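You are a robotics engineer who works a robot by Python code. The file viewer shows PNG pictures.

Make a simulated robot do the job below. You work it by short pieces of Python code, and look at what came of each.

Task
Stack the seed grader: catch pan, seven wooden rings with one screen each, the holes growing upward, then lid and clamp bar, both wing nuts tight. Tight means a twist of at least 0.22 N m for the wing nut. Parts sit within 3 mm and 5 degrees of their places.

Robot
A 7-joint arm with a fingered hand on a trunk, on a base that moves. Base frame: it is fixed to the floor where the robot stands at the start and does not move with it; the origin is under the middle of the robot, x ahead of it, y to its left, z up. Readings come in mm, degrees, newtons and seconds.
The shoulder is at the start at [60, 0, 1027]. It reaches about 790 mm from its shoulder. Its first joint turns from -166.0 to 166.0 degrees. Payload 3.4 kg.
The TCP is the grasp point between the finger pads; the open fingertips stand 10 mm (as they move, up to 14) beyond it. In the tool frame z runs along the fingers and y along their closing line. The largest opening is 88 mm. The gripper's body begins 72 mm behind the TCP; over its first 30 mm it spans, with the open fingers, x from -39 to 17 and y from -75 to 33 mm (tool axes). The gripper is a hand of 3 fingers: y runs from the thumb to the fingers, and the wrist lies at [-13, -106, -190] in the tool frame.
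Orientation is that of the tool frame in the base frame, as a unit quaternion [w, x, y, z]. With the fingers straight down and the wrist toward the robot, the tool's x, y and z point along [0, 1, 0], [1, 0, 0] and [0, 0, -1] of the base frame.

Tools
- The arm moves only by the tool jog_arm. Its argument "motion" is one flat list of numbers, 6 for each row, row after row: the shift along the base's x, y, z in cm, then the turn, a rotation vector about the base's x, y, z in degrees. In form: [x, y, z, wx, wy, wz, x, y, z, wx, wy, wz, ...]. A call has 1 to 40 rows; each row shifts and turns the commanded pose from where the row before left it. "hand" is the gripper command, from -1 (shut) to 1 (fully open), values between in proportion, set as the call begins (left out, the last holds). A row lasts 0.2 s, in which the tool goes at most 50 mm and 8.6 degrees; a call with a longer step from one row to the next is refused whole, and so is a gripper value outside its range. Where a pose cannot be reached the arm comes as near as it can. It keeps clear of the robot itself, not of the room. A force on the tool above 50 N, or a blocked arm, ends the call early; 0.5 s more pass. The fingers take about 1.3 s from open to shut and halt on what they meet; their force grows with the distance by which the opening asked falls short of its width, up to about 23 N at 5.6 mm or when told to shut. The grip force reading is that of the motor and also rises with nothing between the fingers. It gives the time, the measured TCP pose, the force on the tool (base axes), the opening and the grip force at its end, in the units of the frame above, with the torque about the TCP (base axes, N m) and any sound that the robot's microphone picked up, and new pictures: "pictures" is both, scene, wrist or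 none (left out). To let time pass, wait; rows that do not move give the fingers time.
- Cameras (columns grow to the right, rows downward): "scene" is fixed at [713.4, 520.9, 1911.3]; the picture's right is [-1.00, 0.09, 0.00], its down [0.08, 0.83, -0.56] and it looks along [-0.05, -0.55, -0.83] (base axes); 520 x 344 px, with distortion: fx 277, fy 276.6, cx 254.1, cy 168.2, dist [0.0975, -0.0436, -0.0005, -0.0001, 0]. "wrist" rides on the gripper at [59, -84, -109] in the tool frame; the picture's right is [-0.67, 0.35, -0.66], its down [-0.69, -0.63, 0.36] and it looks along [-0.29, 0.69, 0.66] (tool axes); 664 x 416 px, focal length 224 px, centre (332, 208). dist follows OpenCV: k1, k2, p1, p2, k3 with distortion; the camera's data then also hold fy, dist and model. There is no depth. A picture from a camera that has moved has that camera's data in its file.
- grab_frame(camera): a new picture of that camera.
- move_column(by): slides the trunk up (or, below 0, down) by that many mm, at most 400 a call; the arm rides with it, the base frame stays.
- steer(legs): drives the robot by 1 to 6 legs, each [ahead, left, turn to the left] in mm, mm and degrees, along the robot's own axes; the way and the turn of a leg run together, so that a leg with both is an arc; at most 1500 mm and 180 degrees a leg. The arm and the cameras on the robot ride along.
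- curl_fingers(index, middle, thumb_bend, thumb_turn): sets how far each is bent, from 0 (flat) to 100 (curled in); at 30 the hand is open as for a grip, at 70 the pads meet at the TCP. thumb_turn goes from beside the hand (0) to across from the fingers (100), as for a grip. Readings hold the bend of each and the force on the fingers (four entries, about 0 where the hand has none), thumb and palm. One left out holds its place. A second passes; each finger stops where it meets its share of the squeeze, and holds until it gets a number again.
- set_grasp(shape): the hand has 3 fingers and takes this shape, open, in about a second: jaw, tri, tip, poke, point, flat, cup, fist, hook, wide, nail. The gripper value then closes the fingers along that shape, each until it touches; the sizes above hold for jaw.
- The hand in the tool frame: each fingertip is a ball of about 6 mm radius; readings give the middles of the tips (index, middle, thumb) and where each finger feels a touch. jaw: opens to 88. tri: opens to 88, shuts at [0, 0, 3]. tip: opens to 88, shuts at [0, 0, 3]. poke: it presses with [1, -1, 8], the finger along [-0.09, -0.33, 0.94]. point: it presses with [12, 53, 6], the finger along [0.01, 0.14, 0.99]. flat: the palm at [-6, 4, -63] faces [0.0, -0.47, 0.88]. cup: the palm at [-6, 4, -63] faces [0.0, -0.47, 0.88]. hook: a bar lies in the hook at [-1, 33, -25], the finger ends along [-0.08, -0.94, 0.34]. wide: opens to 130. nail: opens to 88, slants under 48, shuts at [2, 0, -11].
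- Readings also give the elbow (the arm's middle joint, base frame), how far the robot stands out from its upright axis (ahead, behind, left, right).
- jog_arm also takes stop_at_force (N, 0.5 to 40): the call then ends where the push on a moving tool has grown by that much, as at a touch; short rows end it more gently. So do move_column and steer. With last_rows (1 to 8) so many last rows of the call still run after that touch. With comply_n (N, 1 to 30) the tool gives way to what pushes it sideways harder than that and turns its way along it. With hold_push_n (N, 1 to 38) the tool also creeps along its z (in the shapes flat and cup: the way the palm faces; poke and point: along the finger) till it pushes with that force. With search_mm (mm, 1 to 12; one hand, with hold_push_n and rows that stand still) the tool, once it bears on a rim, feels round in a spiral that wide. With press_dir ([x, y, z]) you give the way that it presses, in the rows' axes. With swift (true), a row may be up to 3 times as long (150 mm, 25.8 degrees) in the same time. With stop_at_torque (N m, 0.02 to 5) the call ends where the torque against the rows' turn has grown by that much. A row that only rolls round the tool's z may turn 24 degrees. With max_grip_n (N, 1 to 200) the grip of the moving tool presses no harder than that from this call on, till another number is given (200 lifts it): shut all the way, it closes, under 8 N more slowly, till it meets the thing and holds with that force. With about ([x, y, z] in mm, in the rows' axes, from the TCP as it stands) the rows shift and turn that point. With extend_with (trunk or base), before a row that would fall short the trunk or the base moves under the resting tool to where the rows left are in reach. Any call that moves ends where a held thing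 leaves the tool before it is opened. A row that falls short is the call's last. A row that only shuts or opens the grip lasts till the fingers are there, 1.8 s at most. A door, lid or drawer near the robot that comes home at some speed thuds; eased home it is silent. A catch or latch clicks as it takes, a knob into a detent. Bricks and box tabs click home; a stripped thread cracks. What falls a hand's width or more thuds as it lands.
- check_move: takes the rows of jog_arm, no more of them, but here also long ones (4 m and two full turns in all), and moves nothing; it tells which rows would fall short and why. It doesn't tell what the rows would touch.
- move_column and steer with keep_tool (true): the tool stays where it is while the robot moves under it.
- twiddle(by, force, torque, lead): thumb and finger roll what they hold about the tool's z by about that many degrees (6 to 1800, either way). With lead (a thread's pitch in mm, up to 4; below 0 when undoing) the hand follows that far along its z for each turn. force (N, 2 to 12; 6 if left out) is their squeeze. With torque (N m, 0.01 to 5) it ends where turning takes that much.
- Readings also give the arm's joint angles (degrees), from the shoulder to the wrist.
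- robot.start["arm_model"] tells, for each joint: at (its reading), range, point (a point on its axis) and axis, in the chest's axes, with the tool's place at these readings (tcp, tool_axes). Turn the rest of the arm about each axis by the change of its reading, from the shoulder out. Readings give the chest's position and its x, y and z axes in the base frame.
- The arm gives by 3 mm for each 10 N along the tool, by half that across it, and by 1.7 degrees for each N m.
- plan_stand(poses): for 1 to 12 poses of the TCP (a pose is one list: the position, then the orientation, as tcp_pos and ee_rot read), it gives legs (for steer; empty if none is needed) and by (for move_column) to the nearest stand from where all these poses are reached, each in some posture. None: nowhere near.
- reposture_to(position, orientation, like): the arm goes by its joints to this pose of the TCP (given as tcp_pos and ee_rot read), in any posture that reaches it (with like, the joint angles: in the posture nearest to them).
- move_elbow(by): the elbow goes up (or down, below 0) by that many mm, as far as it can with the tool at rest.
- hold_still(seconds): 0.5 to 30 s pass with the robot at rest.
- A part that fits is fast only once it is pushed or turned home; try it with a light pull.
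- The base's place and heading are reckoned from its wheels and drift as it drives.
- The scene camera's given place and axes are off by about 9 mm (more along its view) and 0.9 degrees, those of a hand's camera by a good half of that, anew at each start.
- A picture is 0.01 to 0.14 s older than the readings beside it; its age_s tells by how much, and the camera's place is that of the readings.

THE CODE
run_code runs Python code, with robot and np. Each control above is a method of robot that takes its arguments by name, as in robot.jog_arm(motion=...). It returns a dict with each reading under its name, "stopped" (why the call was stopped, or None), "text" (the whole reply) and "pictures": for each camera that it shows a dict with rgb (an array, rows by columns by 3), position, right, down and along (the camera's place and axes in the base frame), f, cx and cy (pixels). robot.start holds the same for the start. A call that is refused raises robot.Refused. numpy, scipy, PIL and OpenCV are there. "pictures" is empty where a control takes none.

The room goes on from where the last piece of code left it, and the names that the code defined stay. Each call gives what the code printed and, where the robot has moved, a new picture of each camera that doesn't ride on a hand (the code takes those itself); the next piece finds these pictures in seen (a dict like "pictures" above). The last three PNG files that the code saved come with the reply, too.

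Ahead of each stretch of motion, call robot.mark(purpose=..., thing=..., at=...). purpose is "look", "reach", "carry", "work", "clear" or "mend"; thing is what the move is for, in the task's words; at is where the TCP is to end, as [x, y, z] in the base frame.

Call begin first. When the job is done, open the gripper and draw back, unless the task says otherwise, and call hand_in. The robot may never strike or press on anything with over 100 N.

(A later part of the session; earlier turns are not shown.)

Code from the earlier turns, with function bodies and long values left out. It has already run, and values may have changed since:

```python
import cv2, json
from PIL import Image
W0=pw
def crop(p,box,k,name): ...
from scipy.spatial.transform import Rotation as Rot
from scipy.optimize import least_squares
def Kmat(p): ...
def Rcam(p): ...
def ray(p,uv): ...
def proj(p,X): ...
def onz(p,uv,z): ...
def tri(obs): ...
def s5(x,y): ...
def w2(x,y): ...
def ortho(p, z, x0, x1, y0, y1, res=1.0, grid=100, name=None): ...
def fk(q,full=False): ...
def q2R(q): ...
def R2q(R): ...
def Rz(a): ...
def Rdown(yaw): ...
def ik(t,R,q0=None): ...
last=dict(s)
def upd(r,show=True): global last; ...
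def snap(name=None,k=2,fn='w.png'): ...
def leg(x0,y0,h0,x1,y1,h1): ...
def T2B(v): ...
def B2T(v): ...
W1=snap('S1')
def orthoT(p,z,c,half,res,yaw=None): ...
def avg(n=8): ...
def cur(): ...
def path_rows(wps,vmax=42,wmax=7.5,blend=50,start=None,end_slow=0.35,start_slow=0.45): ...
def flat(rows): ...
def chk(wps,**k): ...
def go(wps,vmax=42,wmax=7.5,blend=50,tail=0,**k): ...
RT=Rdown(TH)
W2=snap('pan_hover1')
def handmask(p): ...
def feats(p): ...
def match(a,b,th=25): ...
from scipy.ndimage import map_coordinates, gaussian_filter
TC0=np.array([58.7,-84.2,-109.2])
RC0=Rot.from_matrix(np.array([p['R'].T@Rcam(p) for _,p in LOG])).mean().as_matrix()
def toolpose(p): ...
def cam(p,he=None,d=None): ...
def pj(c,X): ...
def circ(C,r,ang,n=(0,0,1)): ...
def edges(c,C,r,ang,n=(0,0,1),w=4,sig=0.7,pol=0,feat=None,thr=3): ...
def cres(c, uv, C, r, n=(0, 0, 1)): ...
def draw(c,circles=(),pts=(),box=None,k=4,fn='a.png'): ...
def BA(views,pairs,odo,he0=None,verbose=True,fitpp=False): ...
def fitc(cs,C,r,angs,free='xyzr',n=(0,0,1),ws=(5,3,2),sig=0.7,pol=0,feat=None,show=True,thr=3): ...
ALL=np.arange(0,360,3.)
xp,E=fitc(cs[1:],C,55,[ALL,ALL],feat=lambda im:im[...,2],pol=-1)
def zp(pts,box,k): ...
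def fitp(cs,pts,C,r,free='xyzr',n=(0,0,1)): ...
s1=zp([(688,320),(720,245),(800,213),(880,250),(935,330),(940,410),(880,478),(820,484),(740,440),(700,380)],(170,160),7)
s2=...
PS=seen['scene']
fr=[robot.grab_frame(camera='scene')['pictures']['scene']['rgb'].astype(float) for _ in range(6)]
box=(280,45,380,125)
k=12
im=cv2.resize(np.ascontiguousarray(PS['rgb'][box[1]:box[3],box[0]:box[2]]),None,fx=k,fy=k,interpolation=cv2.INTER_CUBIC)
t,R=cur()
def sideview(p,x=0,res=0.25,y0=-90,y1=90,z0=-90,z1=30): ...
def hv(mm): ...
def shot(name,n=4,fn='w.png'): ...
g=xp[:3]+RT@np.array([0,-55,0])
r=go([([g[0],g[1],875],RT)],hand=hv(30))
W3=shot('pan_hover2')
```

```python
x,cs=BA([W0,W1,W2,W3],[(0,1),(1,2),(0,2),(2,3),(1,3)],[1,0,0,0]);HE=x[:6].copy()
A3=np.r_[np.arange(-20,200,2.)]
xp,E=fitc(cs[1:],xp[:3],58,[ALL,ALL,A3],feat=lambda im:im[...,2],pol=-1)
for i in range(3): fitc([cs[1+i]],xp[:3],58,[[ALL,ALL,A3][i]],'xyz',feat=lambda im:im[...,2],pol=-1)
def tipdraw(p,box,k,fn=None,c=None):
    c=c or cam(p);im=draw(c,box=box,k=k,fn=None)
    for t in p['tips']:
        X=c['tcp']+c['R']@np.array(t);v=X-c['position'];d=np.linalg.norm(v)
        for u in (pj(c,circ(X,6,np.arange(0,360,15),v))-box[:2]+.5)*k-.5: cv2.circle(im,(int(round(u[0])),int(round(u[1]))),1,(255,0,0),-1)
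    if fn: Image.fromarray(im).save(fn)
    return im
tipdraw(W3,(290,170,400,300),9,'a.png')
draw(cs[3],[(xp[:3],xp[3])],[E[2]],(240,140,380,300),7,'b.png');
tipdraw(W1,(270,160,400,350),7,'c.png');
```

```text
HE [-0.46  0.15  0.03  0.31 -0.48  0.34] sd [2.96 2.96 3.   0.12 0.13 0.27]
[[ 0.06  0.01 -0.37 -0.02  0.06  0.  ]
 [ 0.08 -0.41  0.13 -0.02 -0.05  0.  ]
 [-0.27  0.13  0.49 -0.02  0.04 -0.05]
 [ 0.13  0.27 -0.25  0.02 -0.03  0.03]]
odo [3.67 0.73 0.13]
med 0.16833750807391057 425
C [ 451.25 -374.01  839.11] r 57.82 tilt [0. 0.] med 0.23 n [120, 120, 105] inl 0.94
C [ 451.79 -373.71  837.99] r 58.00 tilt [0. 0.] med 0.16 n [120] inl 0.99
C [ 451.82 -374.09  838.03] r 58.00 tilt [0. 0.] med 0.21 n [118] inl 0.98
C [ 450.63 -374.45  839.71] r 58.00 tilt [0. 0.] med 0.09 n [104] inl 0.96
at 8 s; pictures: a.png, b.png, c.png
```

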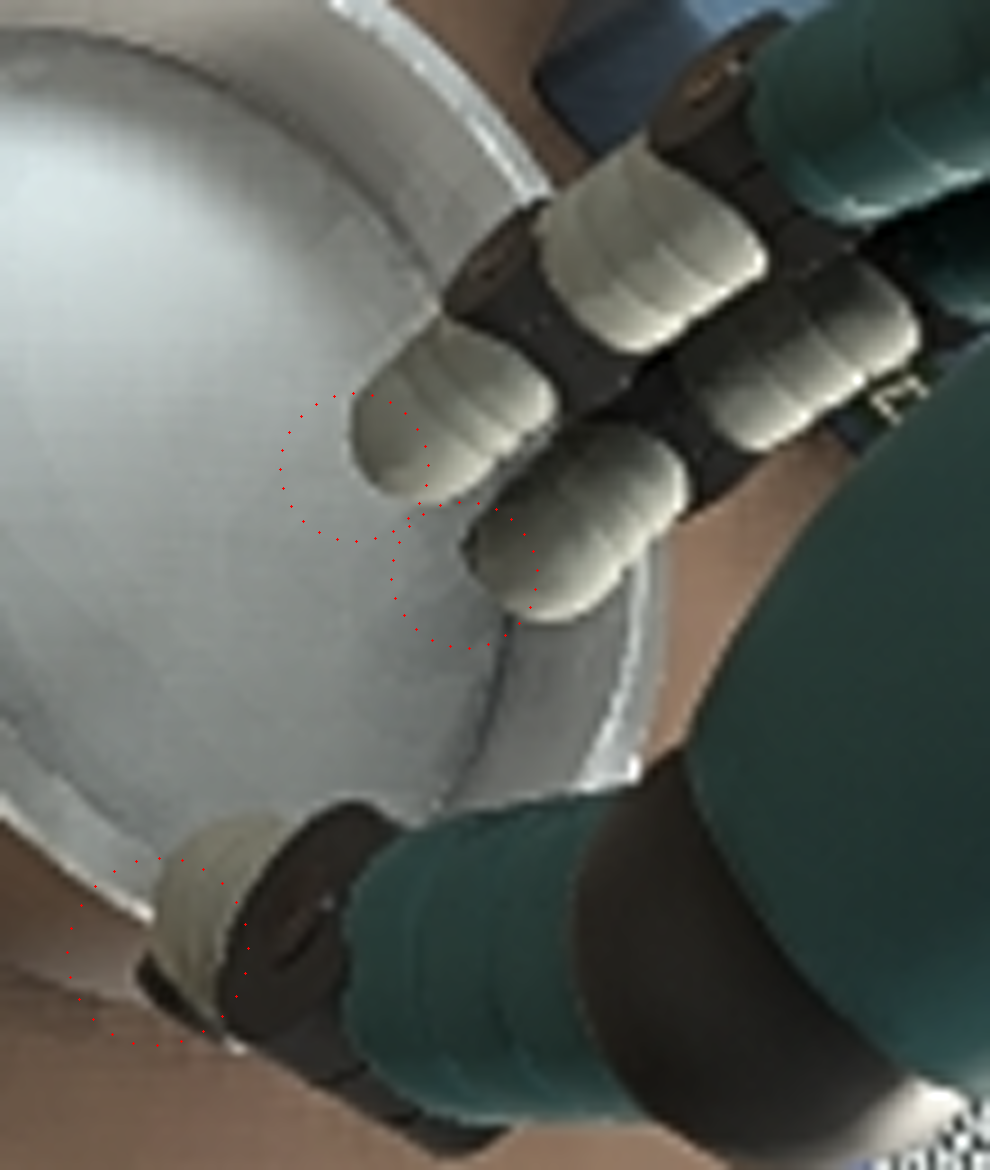

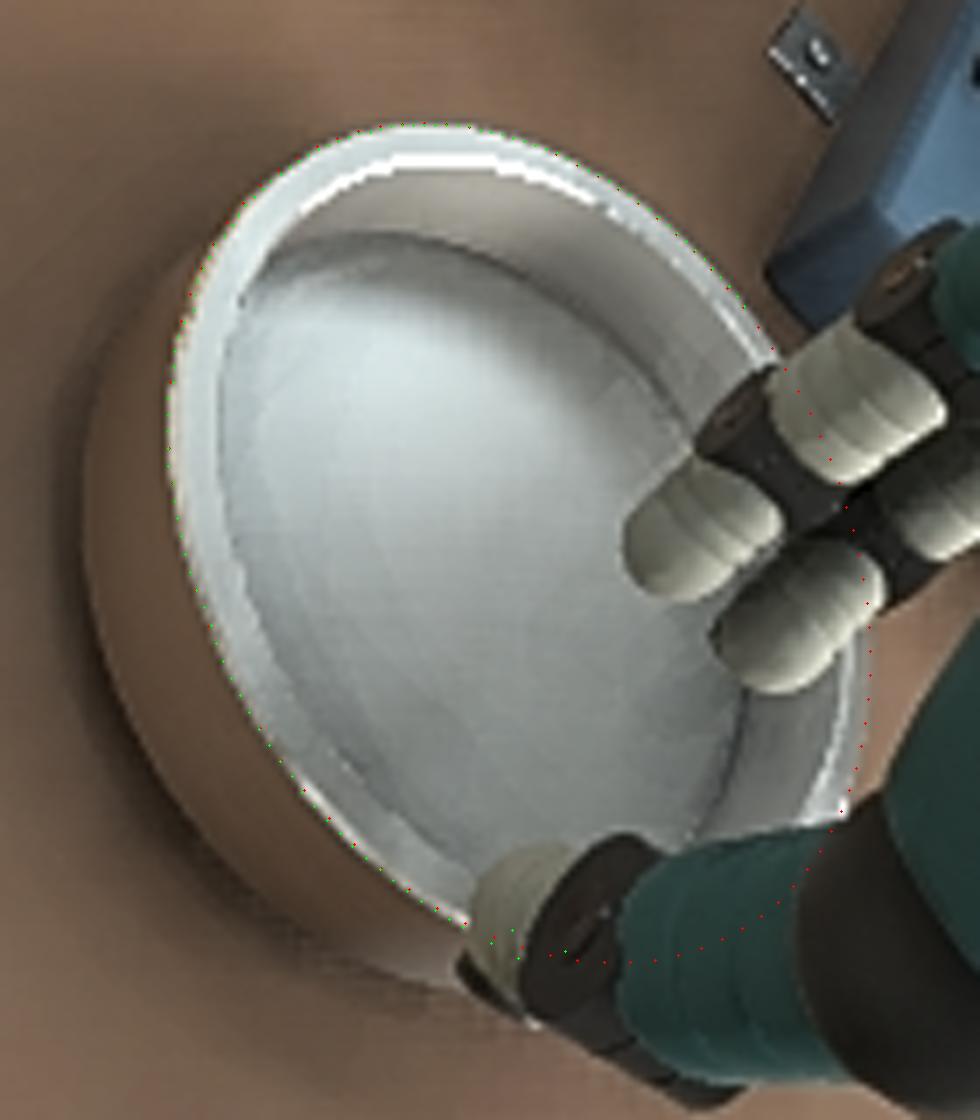

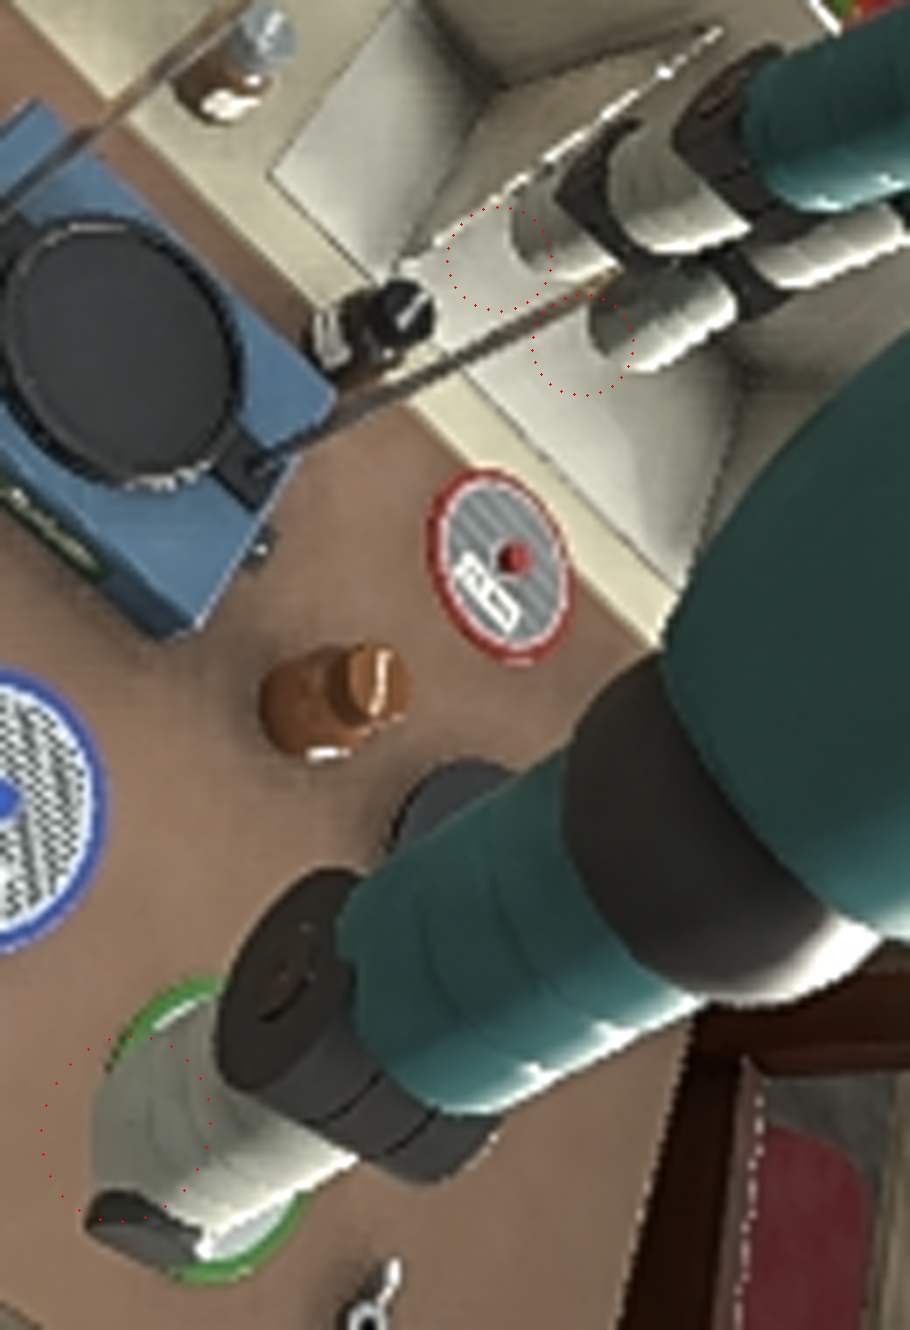

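```python
tipobs=[(W3,0,zp([(420,432)],(290,170),9)[0],.7),(W3,1,zp([(540,550)],(290,170),9)[0],.7),(W3,2,zp([(240,905)],(290,170),9)[0],1.5),
 (W1,0,zp([(562,228)],(270,160),7)[0],1),(W1,1,zp([(640,322)],(270,160),7)[0],1),(W1,2,zp([(175,1135)],(270,160),7)[0],2),
 (W2,0,zp([(203,407)],(350,130),10)[0],1),(W2,1,zp([(303,540)],(350,130),10)[0],1),(W2,2,zp([(225,750)],(260,290),8)[0],3)]
def ft(d):
    he=HE.copy();he[:3]=d;R=[]
    for p,i,uv,sg in tipobs:
        c=cam(p,he);R.append((pj(c,c['tcp']+c['R']@np.array(p['tips'][i]))-uv)/sg)
    return np.r_[np.concatenate(R),d/4]
r=least_squares(ft,np.zeros(3));print(r.x,np.sqrt(np.diag(np.linalg.inv(r.jac.T@r.jac))));print(r.fun[:-3].reshape(-1,2))
HE[:3]=r.x
c3=cam(W3)
xp,E=fitc([c3],xp[:3]+W3['R']@r.x,58,[A3],'xyz',feat=lambda im:im[...,2],pol=-1)
box=(240,140)
fl=zp([(262,275),(310,240),(370,232),(450,245),(530,282),(620,350),(690,435),(745,710),(730,770),(695,830)],box,7)
xf=fitp([c3],[fl],xp[:3]-[0,0,20],52,'zr')
inn=zp([(222,400),(240,590),(300,710),(380,805),(450,860),(300,215),(420,167),(520,180),(640,255)],box,7)
xi=fitp([c3],[inn],xp[:3],52,'r')
bo=zp([(84,480),(100,640),(160,760),(250,880),(370,960),(100,370)],box,7)
xb=fitp([c3],[bo],xp[:3]-[0,0,20],58,'z')
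```

```text
[-0.94  1.24  9.38] [0.44 0.64 0.65]
[[ 0.61  0.43]
 [-0.49 -0.43]
 [-0.58  2.41]
 [-1.6   0.14]
 [-0.6  -0.36]
 [ 0.8   0.01]
 [ 0.45 -0.81]
 [-0.46 -0.36]
 [ 2.27 -1.03]]
C [ 451.49 -375.48  830.53] r 58.00 tilt [0. 0.] med 0.09 n [104] inl 0.96
pts C [ 451.49 -375.48  810.81] r 50.80 [0. 0.] res 0.73
pts C [ 451.49 -375.48  830.53] r 52.08 [0. 0.] res 0.92
pts C [ 451.49 -375.48  808.76] r 58.00 [0. 0.] res 0.74
at 8 s; pictures: none, as the robot has not moved
```

```python
g=xp[:3]+RT@np.array([0,-55,0])
robot.mark(purpose='reach',thing='catch pan',at=[float(g[0]),float(g[1]),822])
r=go([([g[0],g[1],834],RT)],vmax=20)
r=upd(robot.jog_arm(motion=flat([[0,0,-0.15,0,0,0]]*12),stop_at_force=2.5));print(r['text'])
W4=shot('pan_touch')
```

```text
t 9.1 tcp [398.0, -363.0, 833.2] q [0.0, 0.782, 0.623, 0.001] F [-0.9, 0.2, 0.2] T [0.02, -0.01, 0.02] w 29.0 gf 0.1 stop None
  err [ 0.1  0.1 -0.8] [ 0.07 -0.09  0.09] joints [-66.6, -29.1, -108.4, 141.3, 5.2, 3.1, -55.8] chest z 1026.9
t 12.0 tcp [398.6, -361.1, 818.4] q [0.0, 0.782, 0.623, 0.001] F [-0.6, -0.5, 0.1] T [0.02, -0.04, -0.01] w 30.6 gf 0.1 stop stopped in row 12: the force on the tool changed by as much as was asked; the commanded pose now lies on the row's line, as far along as the tool got
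time_s: 12.0
tcp_pos: [398.6, -361.1, 818.4]
ee_rot: [0.0, 0.782, 0.623, 0.001]
contact_force: [-0.6, -0.5, 0.1]
torque: [0.02, -0.04, -0.01]
grip_width: 30.6
grasp_force: 0.1
shape: jaw
bend: [57.0, 56.0, 57.0, 100.0]
finger forces: [0.1, 0.1, 0.0, 0.0, 0.0, 0.0]
fingertips: [[4.8, 20.4, 2.6], [-8.8, 20.7, 3.0], [0.4, -22.4, 4.0]]
joint angles: [-71.0, -31.3, -113.4, 141.2, 4.2, 0.4, -56.4]
elbow: [96.4, -276.5, 1243.5]
joints allow a turn about the tool's z of: [20.0, -200.0]
trunk travel left (down, up): [-500.0, 90.0]
robot x, y, heading: [91.4, -123.6, -12.7]
stands out: [404.0, 279.0, 266.0, 280.0]
chest position: [90.7, -122.1, 1026.8]
chest axes: [[0.9743, -0.2254, 0.0007], [0.2254, 0.9743, -0.0001], [-0.0006, 0.0002, 1.0]]
stopped in row 12: the force on the tool changed by as much as was asked; the commanded pose now lies on the row's line, as far along as the tool got
at 12 s; pictures: scene, w.png
```

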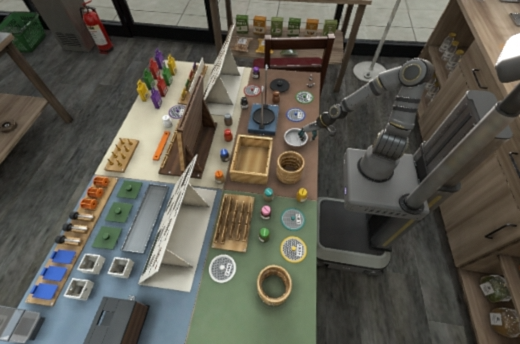

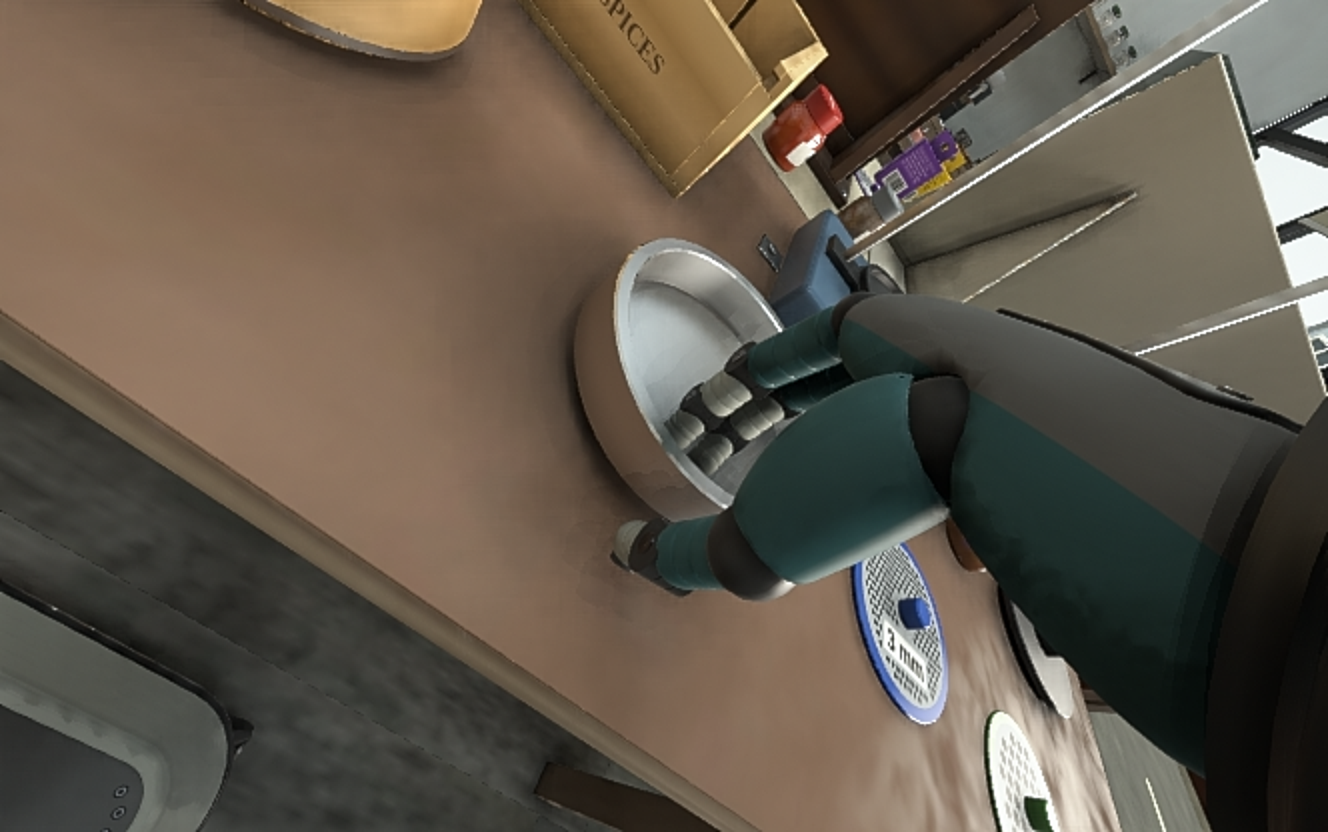

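```python
EST=[np.array([398.1,-362.4,818.3]),q2R(last['ee_rot'])]
def cur(): return EST[0].copy(),EST[1].copy()
def sync(r,rows=None,gain=0.35):
    t,R=np.array(r['tcp_pos']),q2R(r['ee_rot'])
    if rows is not None and not r['stopped']:
        p,Rp=cur()
        for w in rows: p=p+10*np.array(w[:3]);Rp=Rot.from_rotvec(np.radians(w[3:])).as_matrix()@Rp
        dr=Rot.from_matrix(R@Rp.T).as_rotvec()
        if np.linalg.norm(t-p)<3.5 and np.degrees(np.linalg.norm(dr))<1:
            t=p+gain*(t-p);R=Rot.from_rotvec(gain*dr).as_matrix()@Rp
    elif rows is not None and len(rows) and np.allclose(np.array(rows)[:,:2],0,atol=.02) and np.linalg.norm(t[:2]-EST[0][:2])<3.5:
        t[:2]=EST[0][:2]+gain*(t[:2]-EST[0][:2])
    EST[0],EST[1]=t,R
def jog(rows,show=True,**k):
    r=upd(robot.jog_arm(motion=flat(rows),**k),show);sync(r,rows);return r
def go(wps,vmax=42,wmax=7.5,blend=50,tail=0,**k):
    rows=path_rows(wps,vmax,wmax,blend)+[np.zeros(6)]*tail
    r=jog(rows,**k)
    R=[w[1] for w in wps if w[1] is not None]
    e=np.array(r['tcp_pos'])-np.array(wps[-1][0])
    print('  err',e, (np.degrees(Rot.from_matrix(q2R(r['ee_rot'])@R[-1].T).as_rotvec()) if R else ''),'joints',r['joint angles'],'chest z',r['chest position'][2])
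    return r
def touch(r): print({k:v for k,v in r.items() if 'touch' in k or 'finger' in k or 'sound' in k or k=='bend'})
def shot(name,n=4,fn='w.png'):
    p=snap(name,fn=None);p['rgb'],_=avg(n);p['est']=cur()
    if fn: Image.fromarray(p['rgb']).resize((1328,832),Image.BICUBIC).save(fn)
    return p
def toolpose(p):
    Rb=Rcam(p)@RC0.T; t0,R0=p.get('est',(p['tcp'],p['R']))
    R=Rot.from_matrix(np.array([Rb,R0])).mean().as_matrix()
    w=0.7 if 'est' in p else 0.5
    return w*t0+(1-w)*(p['position']-R@TC0),R
robot.mark(purpose='reach',thing='catch pan',at=[398,-362.4,821])
r=jog([[0,0,0.25,0,0,0],[0]*6,[0]*6,[0]*6],hand=-1);touch(r)
G=shot('pan_grip',fn=None)
robot.mark(purpose='carry',thing='catch pan',at=[539,-506,862])
p0,_=cur()
r=go([(p0+[0,0,30],RT),([455,-420,905],RT)],vmax=30,tail=0);touch(r)
W5=shot('pan_carry')
```

```text
t 13.4 tcp [398.3, -362.9, 821.9] q [0.0, 0.782, 0.623, 0.001] F [0.9, -1.2, 0.3] T [0.03, -0.03, -0.01] w 0.0 gf 20.1 stop None
{'bend': [65.0, 67.0, 70.0, 100.0], 'finger forces': [3.7, 0.0, 0.1, 0.0, 2.9, 0.1], 'fingertips': [[4.8, 7.0, 4.9], [-9.2, 9.8, 4.0], [-0.3, -8.4, 2.6]], 'touch': [[6.1, 2.9, 5.4], None, [0.1, -3.7, 3.2]]}
t 15.1 tcp [453.6, -419.6, 906.8] q [0.001, 0.785, 0.619, -0.003] F [0.9, -0.2, -1.2] T [0.01, 0.09, 0.0] w 0.0 gf 23.0 stop None
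  err [-1.4  0.4  1.8] [-0.3   0.2  -0.49] joints [-79.3, -23.1, -113.5, 120.9, 5.4, 20.2, -45.9] chest z 1026.9
{'bend': [68.0, 69.0, 69.0, 100.0], 'finger forces': [17.3, 9.5, 0.0, 0.0, 25.5, 0.0], 'fingertips': [[5.8, 6.2, 4.4], [-9.4, 7.6, 4.0], [1.2, -6.8, 1.9]], 'touch': [[6.1, 3.6, 1.7], [-10.4, 4.0, 3.0], [0.1, -3.2, 2.8]]}
at 15 s; pictures: scene, w.png
```

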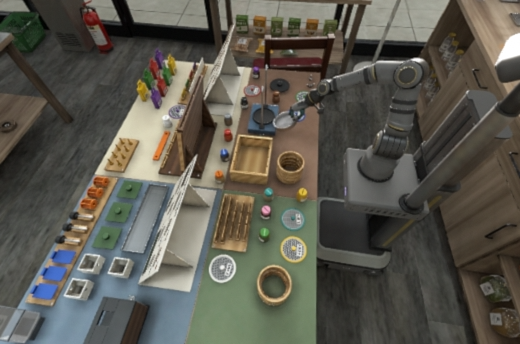

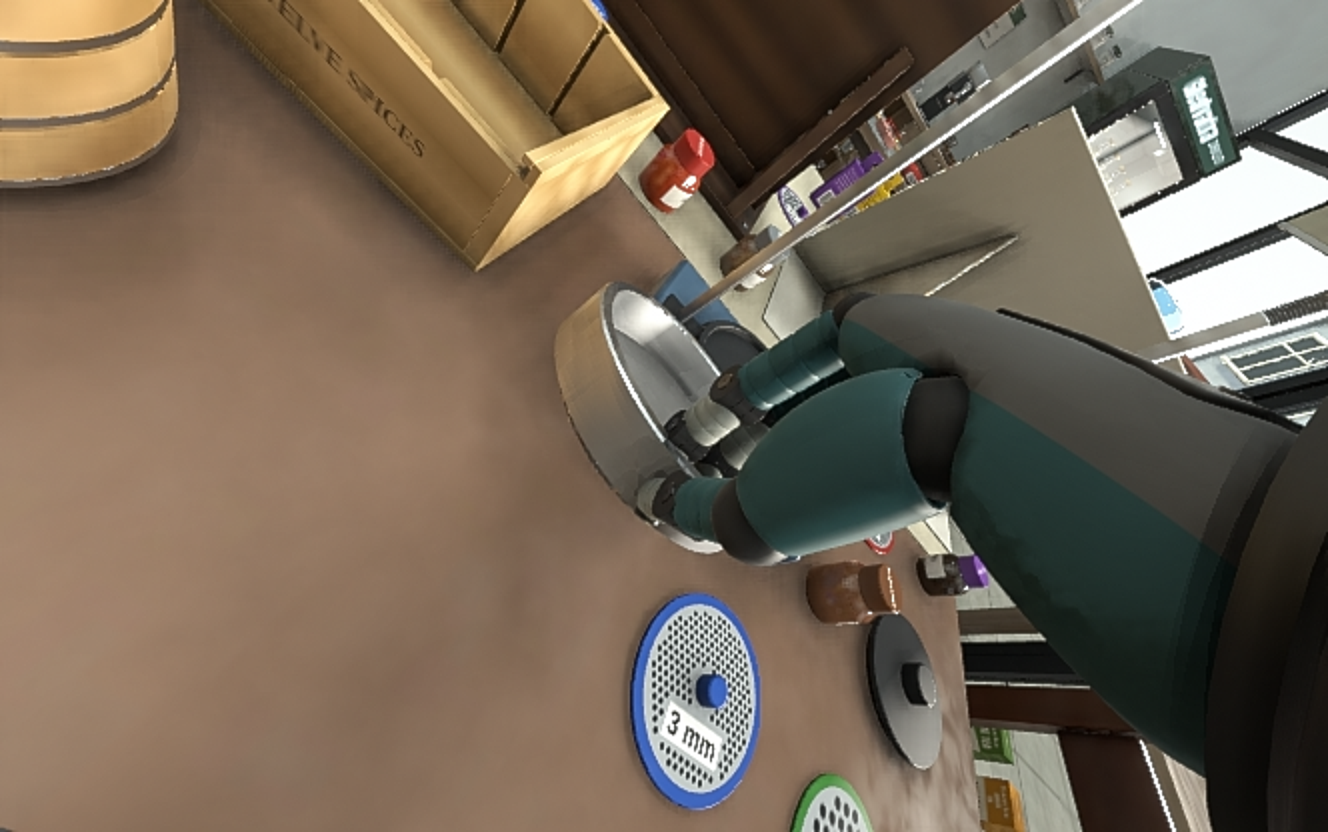

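```python
crop(W5,(265,130,385,290),8,'a.png')
crop(G,(265,100,405,290),7,'b.png')
crop(seen['scene'],(245,85,335,150),12,'c.png')
```

```text
at 15 s; pictures: a.png, b.png, c.png
```

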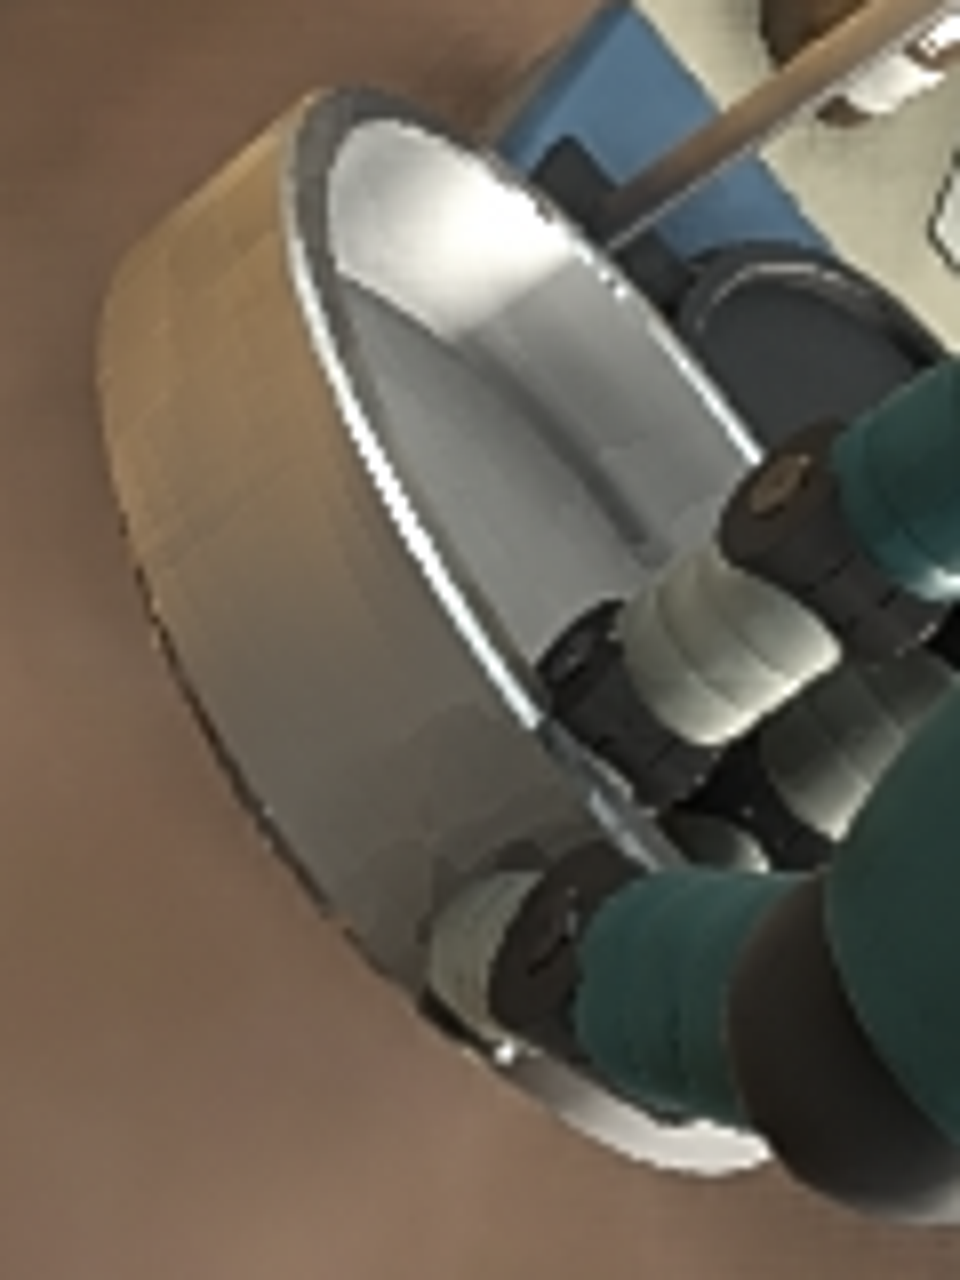

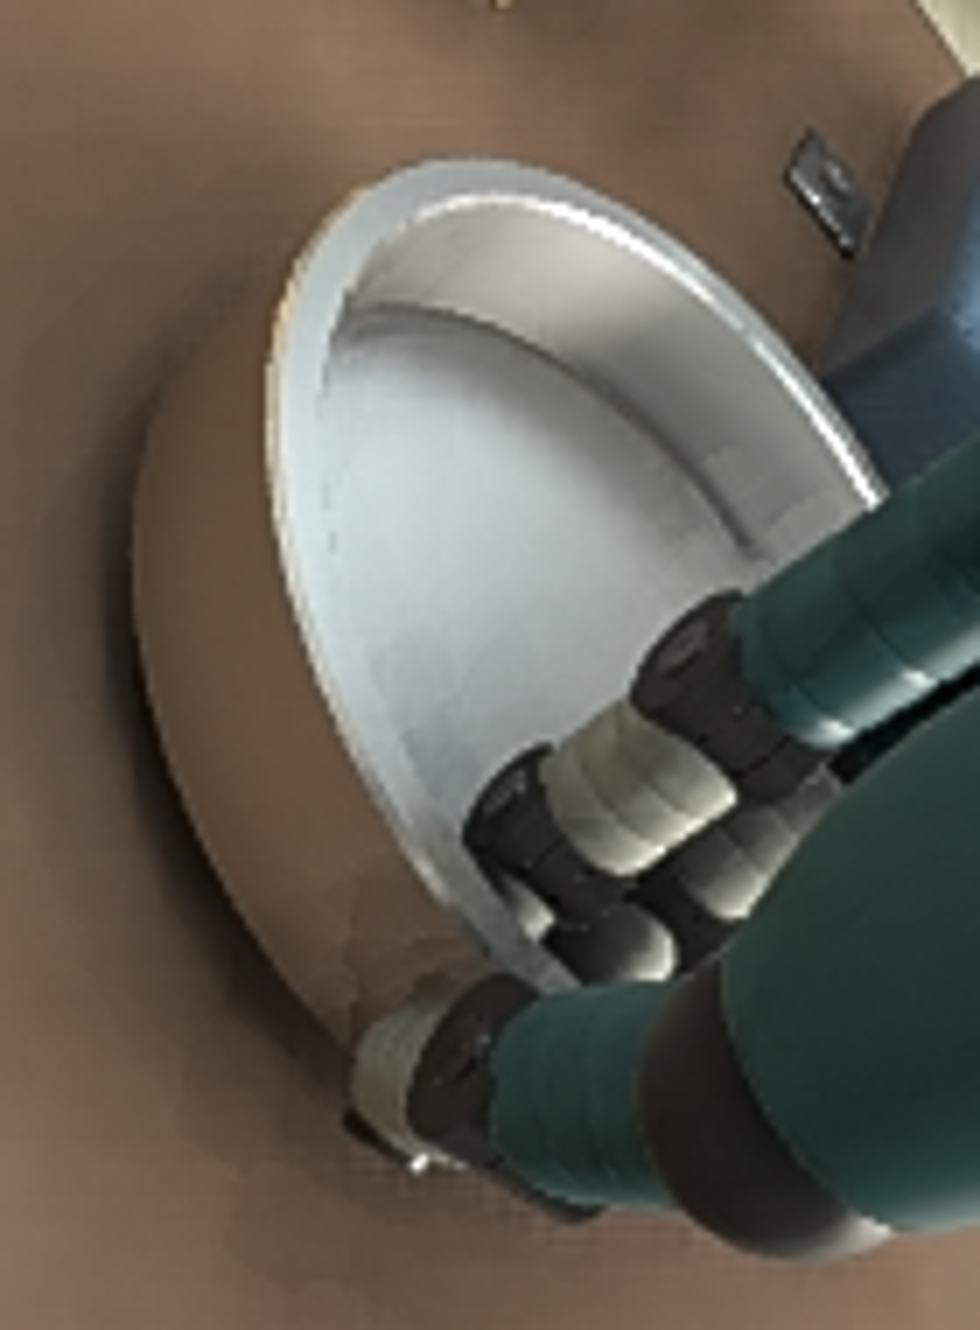

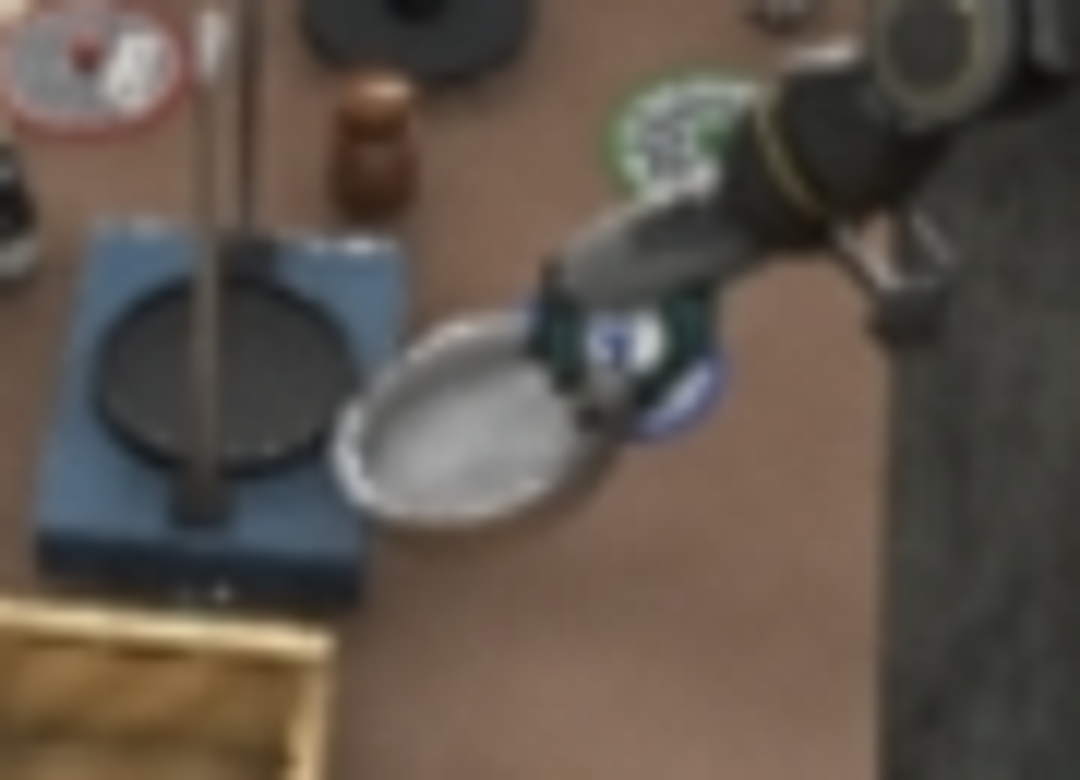

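```python
def nrm(x): n=np.array([x[3],x[4],1.]);return n/np.linalg.norm(n)
def fitbody(c,sets,x0,show=True,prior=None):
    # sets: (pts,r,h)
    def f(x):
        n=nrm(x);R=[cres(c,np.array(e),x[:3]+h*n,r,n) for e,r,h in sets if len(e)]
        if prior is not None: R.append(prior(x))
        return np.concatenate(R)
    rr=least_squares(f,np.array(x0,float),x_scale='jac',loss='cauchy',f_scale=0.5);x=rr.x
    if show: intool(c,x,'med %.2f n %d inl %.2f'%(np.median(abs(rr.fun)),len(rr.fun),np.mean(abs(rr.fun)<.8)))
    return x
def intool(c,x,msg=''):
    Ct=c['R'].T@(x[:3]-c['tcp']);nt=c['R'].T@nrm(x)
    print('C',x[:3],'tilt',np.degrees(np.arctan(x[3:5])),'| tool C',Ct,'droop %.1f side %.1f'%(np.degrees(np.arctan2(nt[1],-nt[2])),np.degrees(np.arctan2(nt[0],-nt[2]))),msg)
    return Ct,nt
def drawbody(c,x,model,box,k,fn='a.png',pts=()):
    n=nrm(x);return draw(c,[(x[:3]+h*n,r,n) for r,h in model],pts,box,k,fn)
c5=cam(W5);box=(265,130)
sets=[(zp([(283,140),(281,210),(300,310),(350,440),(420,570),(490,680),(530,735),(345,87),(420,103),(500,150),(600,240),(700,370),(760,460),(610,855)],box,8),58,0),
(zp([(330,190),(333,270),(380,400),(460,560),(540,680),(375,118),(450,145)],box,8),52,0),
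(zp([(98,340),(110,470),(150,610),(220,760),(300,880),(400,995),(560,1112),(640,1162),(720,1175)],box,8),58,-22),
(zp([(340,275),(400,310),(470,355),(560,440),(640,540)],box,8),51.5,-21)]
xh=fitbody(c5,sets,np.r_[c5['tcp']+RT@[0,55,10],0.3,-0.07])
MP=[(58,0),(52,0),(58,-22),(51.5,-21)]
drawbody(c5,xh,MP,(265,130,385,290),8,'a.png');
def BAall(views,pairs,odo):
    pass
cs=[cam(p) for p in (W1,W2)]
xs=fitp(cs,[s1,s2],[590,-520,850],58,'xyz')
xs,E=fitc(cs,xs[:3],58,[np.arange(-90,90,3.),np.arange(-90,90,3.)],'xyz',ws=(2,1.5))
draw(cs[1],[(xs[:3],xs[3])],[E[1]],(270,170,390,300),8,'b.png');
for nm,obs in {'screw':[(W1,zp([(585,198)],(170,160),7)[0]),(W2,zp([(678,158)],(180,180),6)[0]),(W3,zp([(818,48)],(240,140),7)[0]),(G,zp([(838,175)],(265,100),7)[0])],
 'rodL':[(W1,zp([(688,215)],(170,160),7)[0]),(W2,zp([(812,190)],(180,180),6)[0]),(W3,w2(781,302)),(W4,w2(848,256)),(W5,zp([(600,235)],(265,130),8)[0])]}.items():
    print(nm,*tri([(cam(p),u) for p,u in obs]))
```

```text
C [ 508.61 -435.09  895.86] tilt [20.56 -5.11] | tool C [-2.31 55.84  9.73] droop 20.9 side -0.3 med 1.63 n 35 inl 0.23
pts C [ 592.65 -519.06  849.03] r 58.00 [0. 0.] res 0.58
C [ 595.1  -522.46  845.  ] r 58.00 tilt [0. 0.] med 0.42 n [53, 53] inl 0.78
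screw [ 620.76 -418.1   805.3 ] [np.float64(0.7272892864334288), np.float64(0.48967145021876374), np.float64(0.44630067393113554), np.float64(0.49334382755997025)]
rodL [ 612.31 -450.    842.92] [np.float64(1.266038251221033), np.float64(0.7300749290881048), np.float64(2.185637840882591), np.float64(1.3088738793891252), np.float64(1.0480113080263238)]
at 15 s; pictures: a.png, b.png
```

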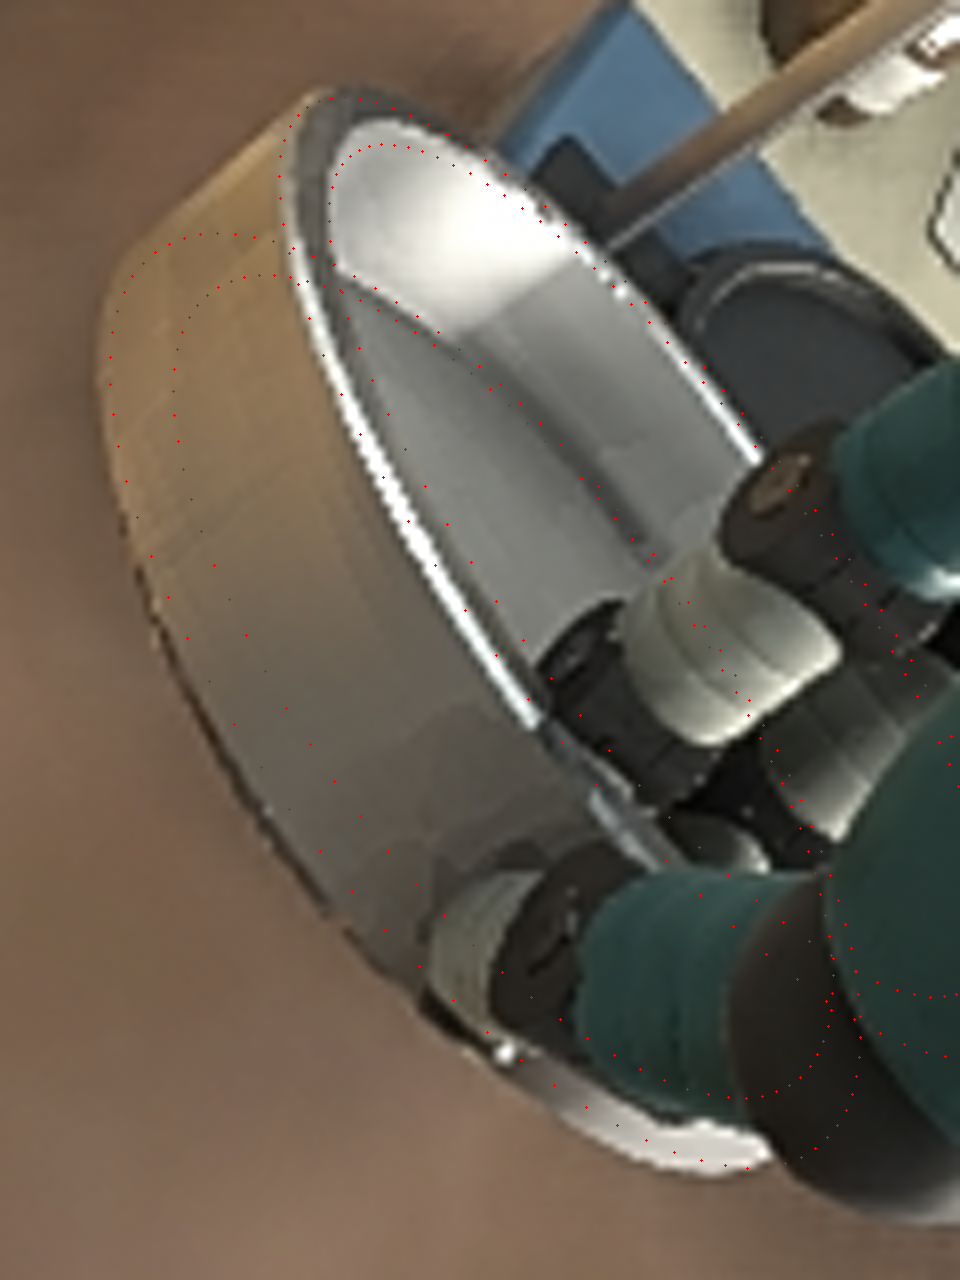

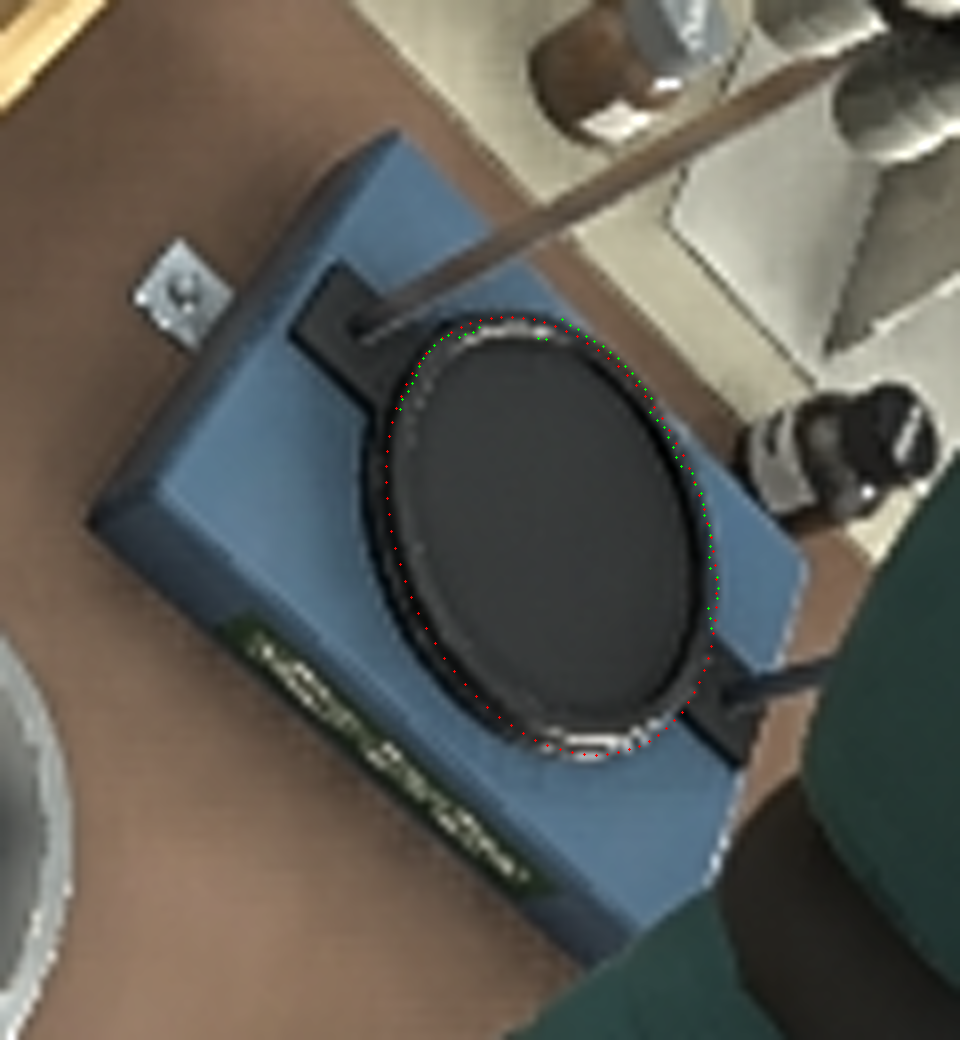

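```python
def f(x):
    n=nrm(x);hs=[0,0,x[5],x[6]];rs=[58,x[7],58,x[7]]
    return np.concatenate([cres(c5,e,x[:3]+h*n,r,n) for (e,_,_),h,r in zip(sets,hs,rs)])
rr=least_squares(f,np.r_[xh,-22,-21,52],x_scale='jac');print(rr.x,rr.fun.std());intool(c5,rr.x)
xh=rr.x[:5];MP=[(58,0),(rr.x[7],0),(58,rr.x[5]),(rr.x[7],rr.x[6])]
drawbody(c5,xh,MP,(265,130,385,290),8,'a.png');
def rodpts(c,xy,zs,r=3,w=3):
    # middle of the rod across the picture, from its two edges
    img=gaussian_filter(c['rgb'].astype(float),(0.6,0.6,0));out=[]
    for z in zs:
        X=np.r_[xy,z];u=pj(c,X);t=pj(c,X+[0,0,1])-u;t/=np.linalg.norm(t);n=np.array([t[1],-t[0]])
        if not(8<u[0]<655 and 8<u[1]<408): continue
        v=(X-c['position'])[:2];s_=np.r_[v[1],-v[0],0]/np.linalg.norm(v);hw=abs((pj(c,X+r*s_)-u)@n)
        ss=np.arange(-w-hw-1,w+hw+1.01,.1);P_=u+ss[:,None]*n
        val=sum(np.stack([map_coordinates(img[...,k],[P_[:,1]+d*t[1],P_[:,0]+d*t[0]],order=1) for k in range(3)],-1) for d in(-1,0,1))
        g=np.linalg.norm(np.gradient(val,axis=0),axis=1)**.5
        o=np.arange(-w,w+.01,.1);sc=np.interp(o-hw,ss,g)*np.interp(o+hw,ss,g);out.append(u+o[np.argmax(sc)]*n)
    return np.array(out)
def rodres(c,uv,xy):
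    v=np.c_[(uv[:,0]-c['cx'])/c['f'],(uv[:,1]-c['cy'])/c['f'],np.ones(len(uv))]@np.array([c['right'],c['down'],c['along']])
    d=xy-c['position'][:2];h=v[:,:2]/np.linalg.norm(v[:,:2],axis=1)[:,None];return h[:,0]*d[1]-h[:,1]*d[0]
RODS=[np.array([612.,-449.]),np.array([579.,-593.])]
VW=[W1,W2,W3,W4,W5]
for j in range(2):
    for w in(5,2.5):
        obs=[]
        for p in VW:
            c=cam(p);U=rodpts(c,RODS[j],np.arange(860,1050,6.),3,w)
            m=handmask(p); U=np.array([u for u in U if m[int(u[1]),int(u[0])] or (j==1 and u[0]>575 and u[1]<175)]).reshape(-1,2)
            if len(U)>3: obs.append((c,U))
        rr=least_squares(lambda xy:np.concatenate([rodres(c,U,xy) for c,U in obs]),RODS[j],loss='cauchy',f_scale=0.7);RODS[j]=rr.x
    print(j,rr.x,[(len(U),np.median(rodres(c,U,rr.x)).round(2),rodres(c,U,rr.x).std().round(2)) for c,U in obs])
print('mid',(RODS[0]+RODS[1])/2,np.linalg.norm(RODS[0]-RODS[1]),np.degrees(np.arctan2(*(RODS[0]-RODS[1])[::-1]))-90)
ims=[]
for p in (W1,W3,W5):
    c=cam(p);ims.append(draw(c,pts=[pj(c,np.c_[np.tile(xy,(30,1)),np.arange(845,1145,10)]) for xy in RODS],box=(250,0,664,250),k=3,fn=None))
Image.fromarray(np.vstack(ims[:2])).save('b.png')
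```

```text
[ 508.34 -434.11  894.89    0.34   -0.13  -22.94  -20.63   51.93] 0.6677847523995362
C [ 508.34 -434.11  894.89] tilt [18.87 -7.28] | tool C [-1.41 55.35 10.7 ] droop 19.8 side -2.9 
0 [ 614.38 -449.58] [(32, np.float64(0.57), np.float64(1.11)), (10, np.float64(0.08), np.float64(0.23)), (30, np.float64(1.72), np.float64(0.19)), (25, np.float64(-0.13), np.float64(0.45)), (32, np.float64(-0.74), np.float64(0.2))]
1 [ 579.15 -592.99] [(22, np.float64(-0.04), np.float64(2.03)), (9, np.float64(0.48), np.float64(0.24)), (11, np.float64(-1.78), np.float64(0.24))]
mid [ 596.76 -521.29] 147.67120863531437 -13.802514833552138
at 15 s; pictures: a.png, b.png
```

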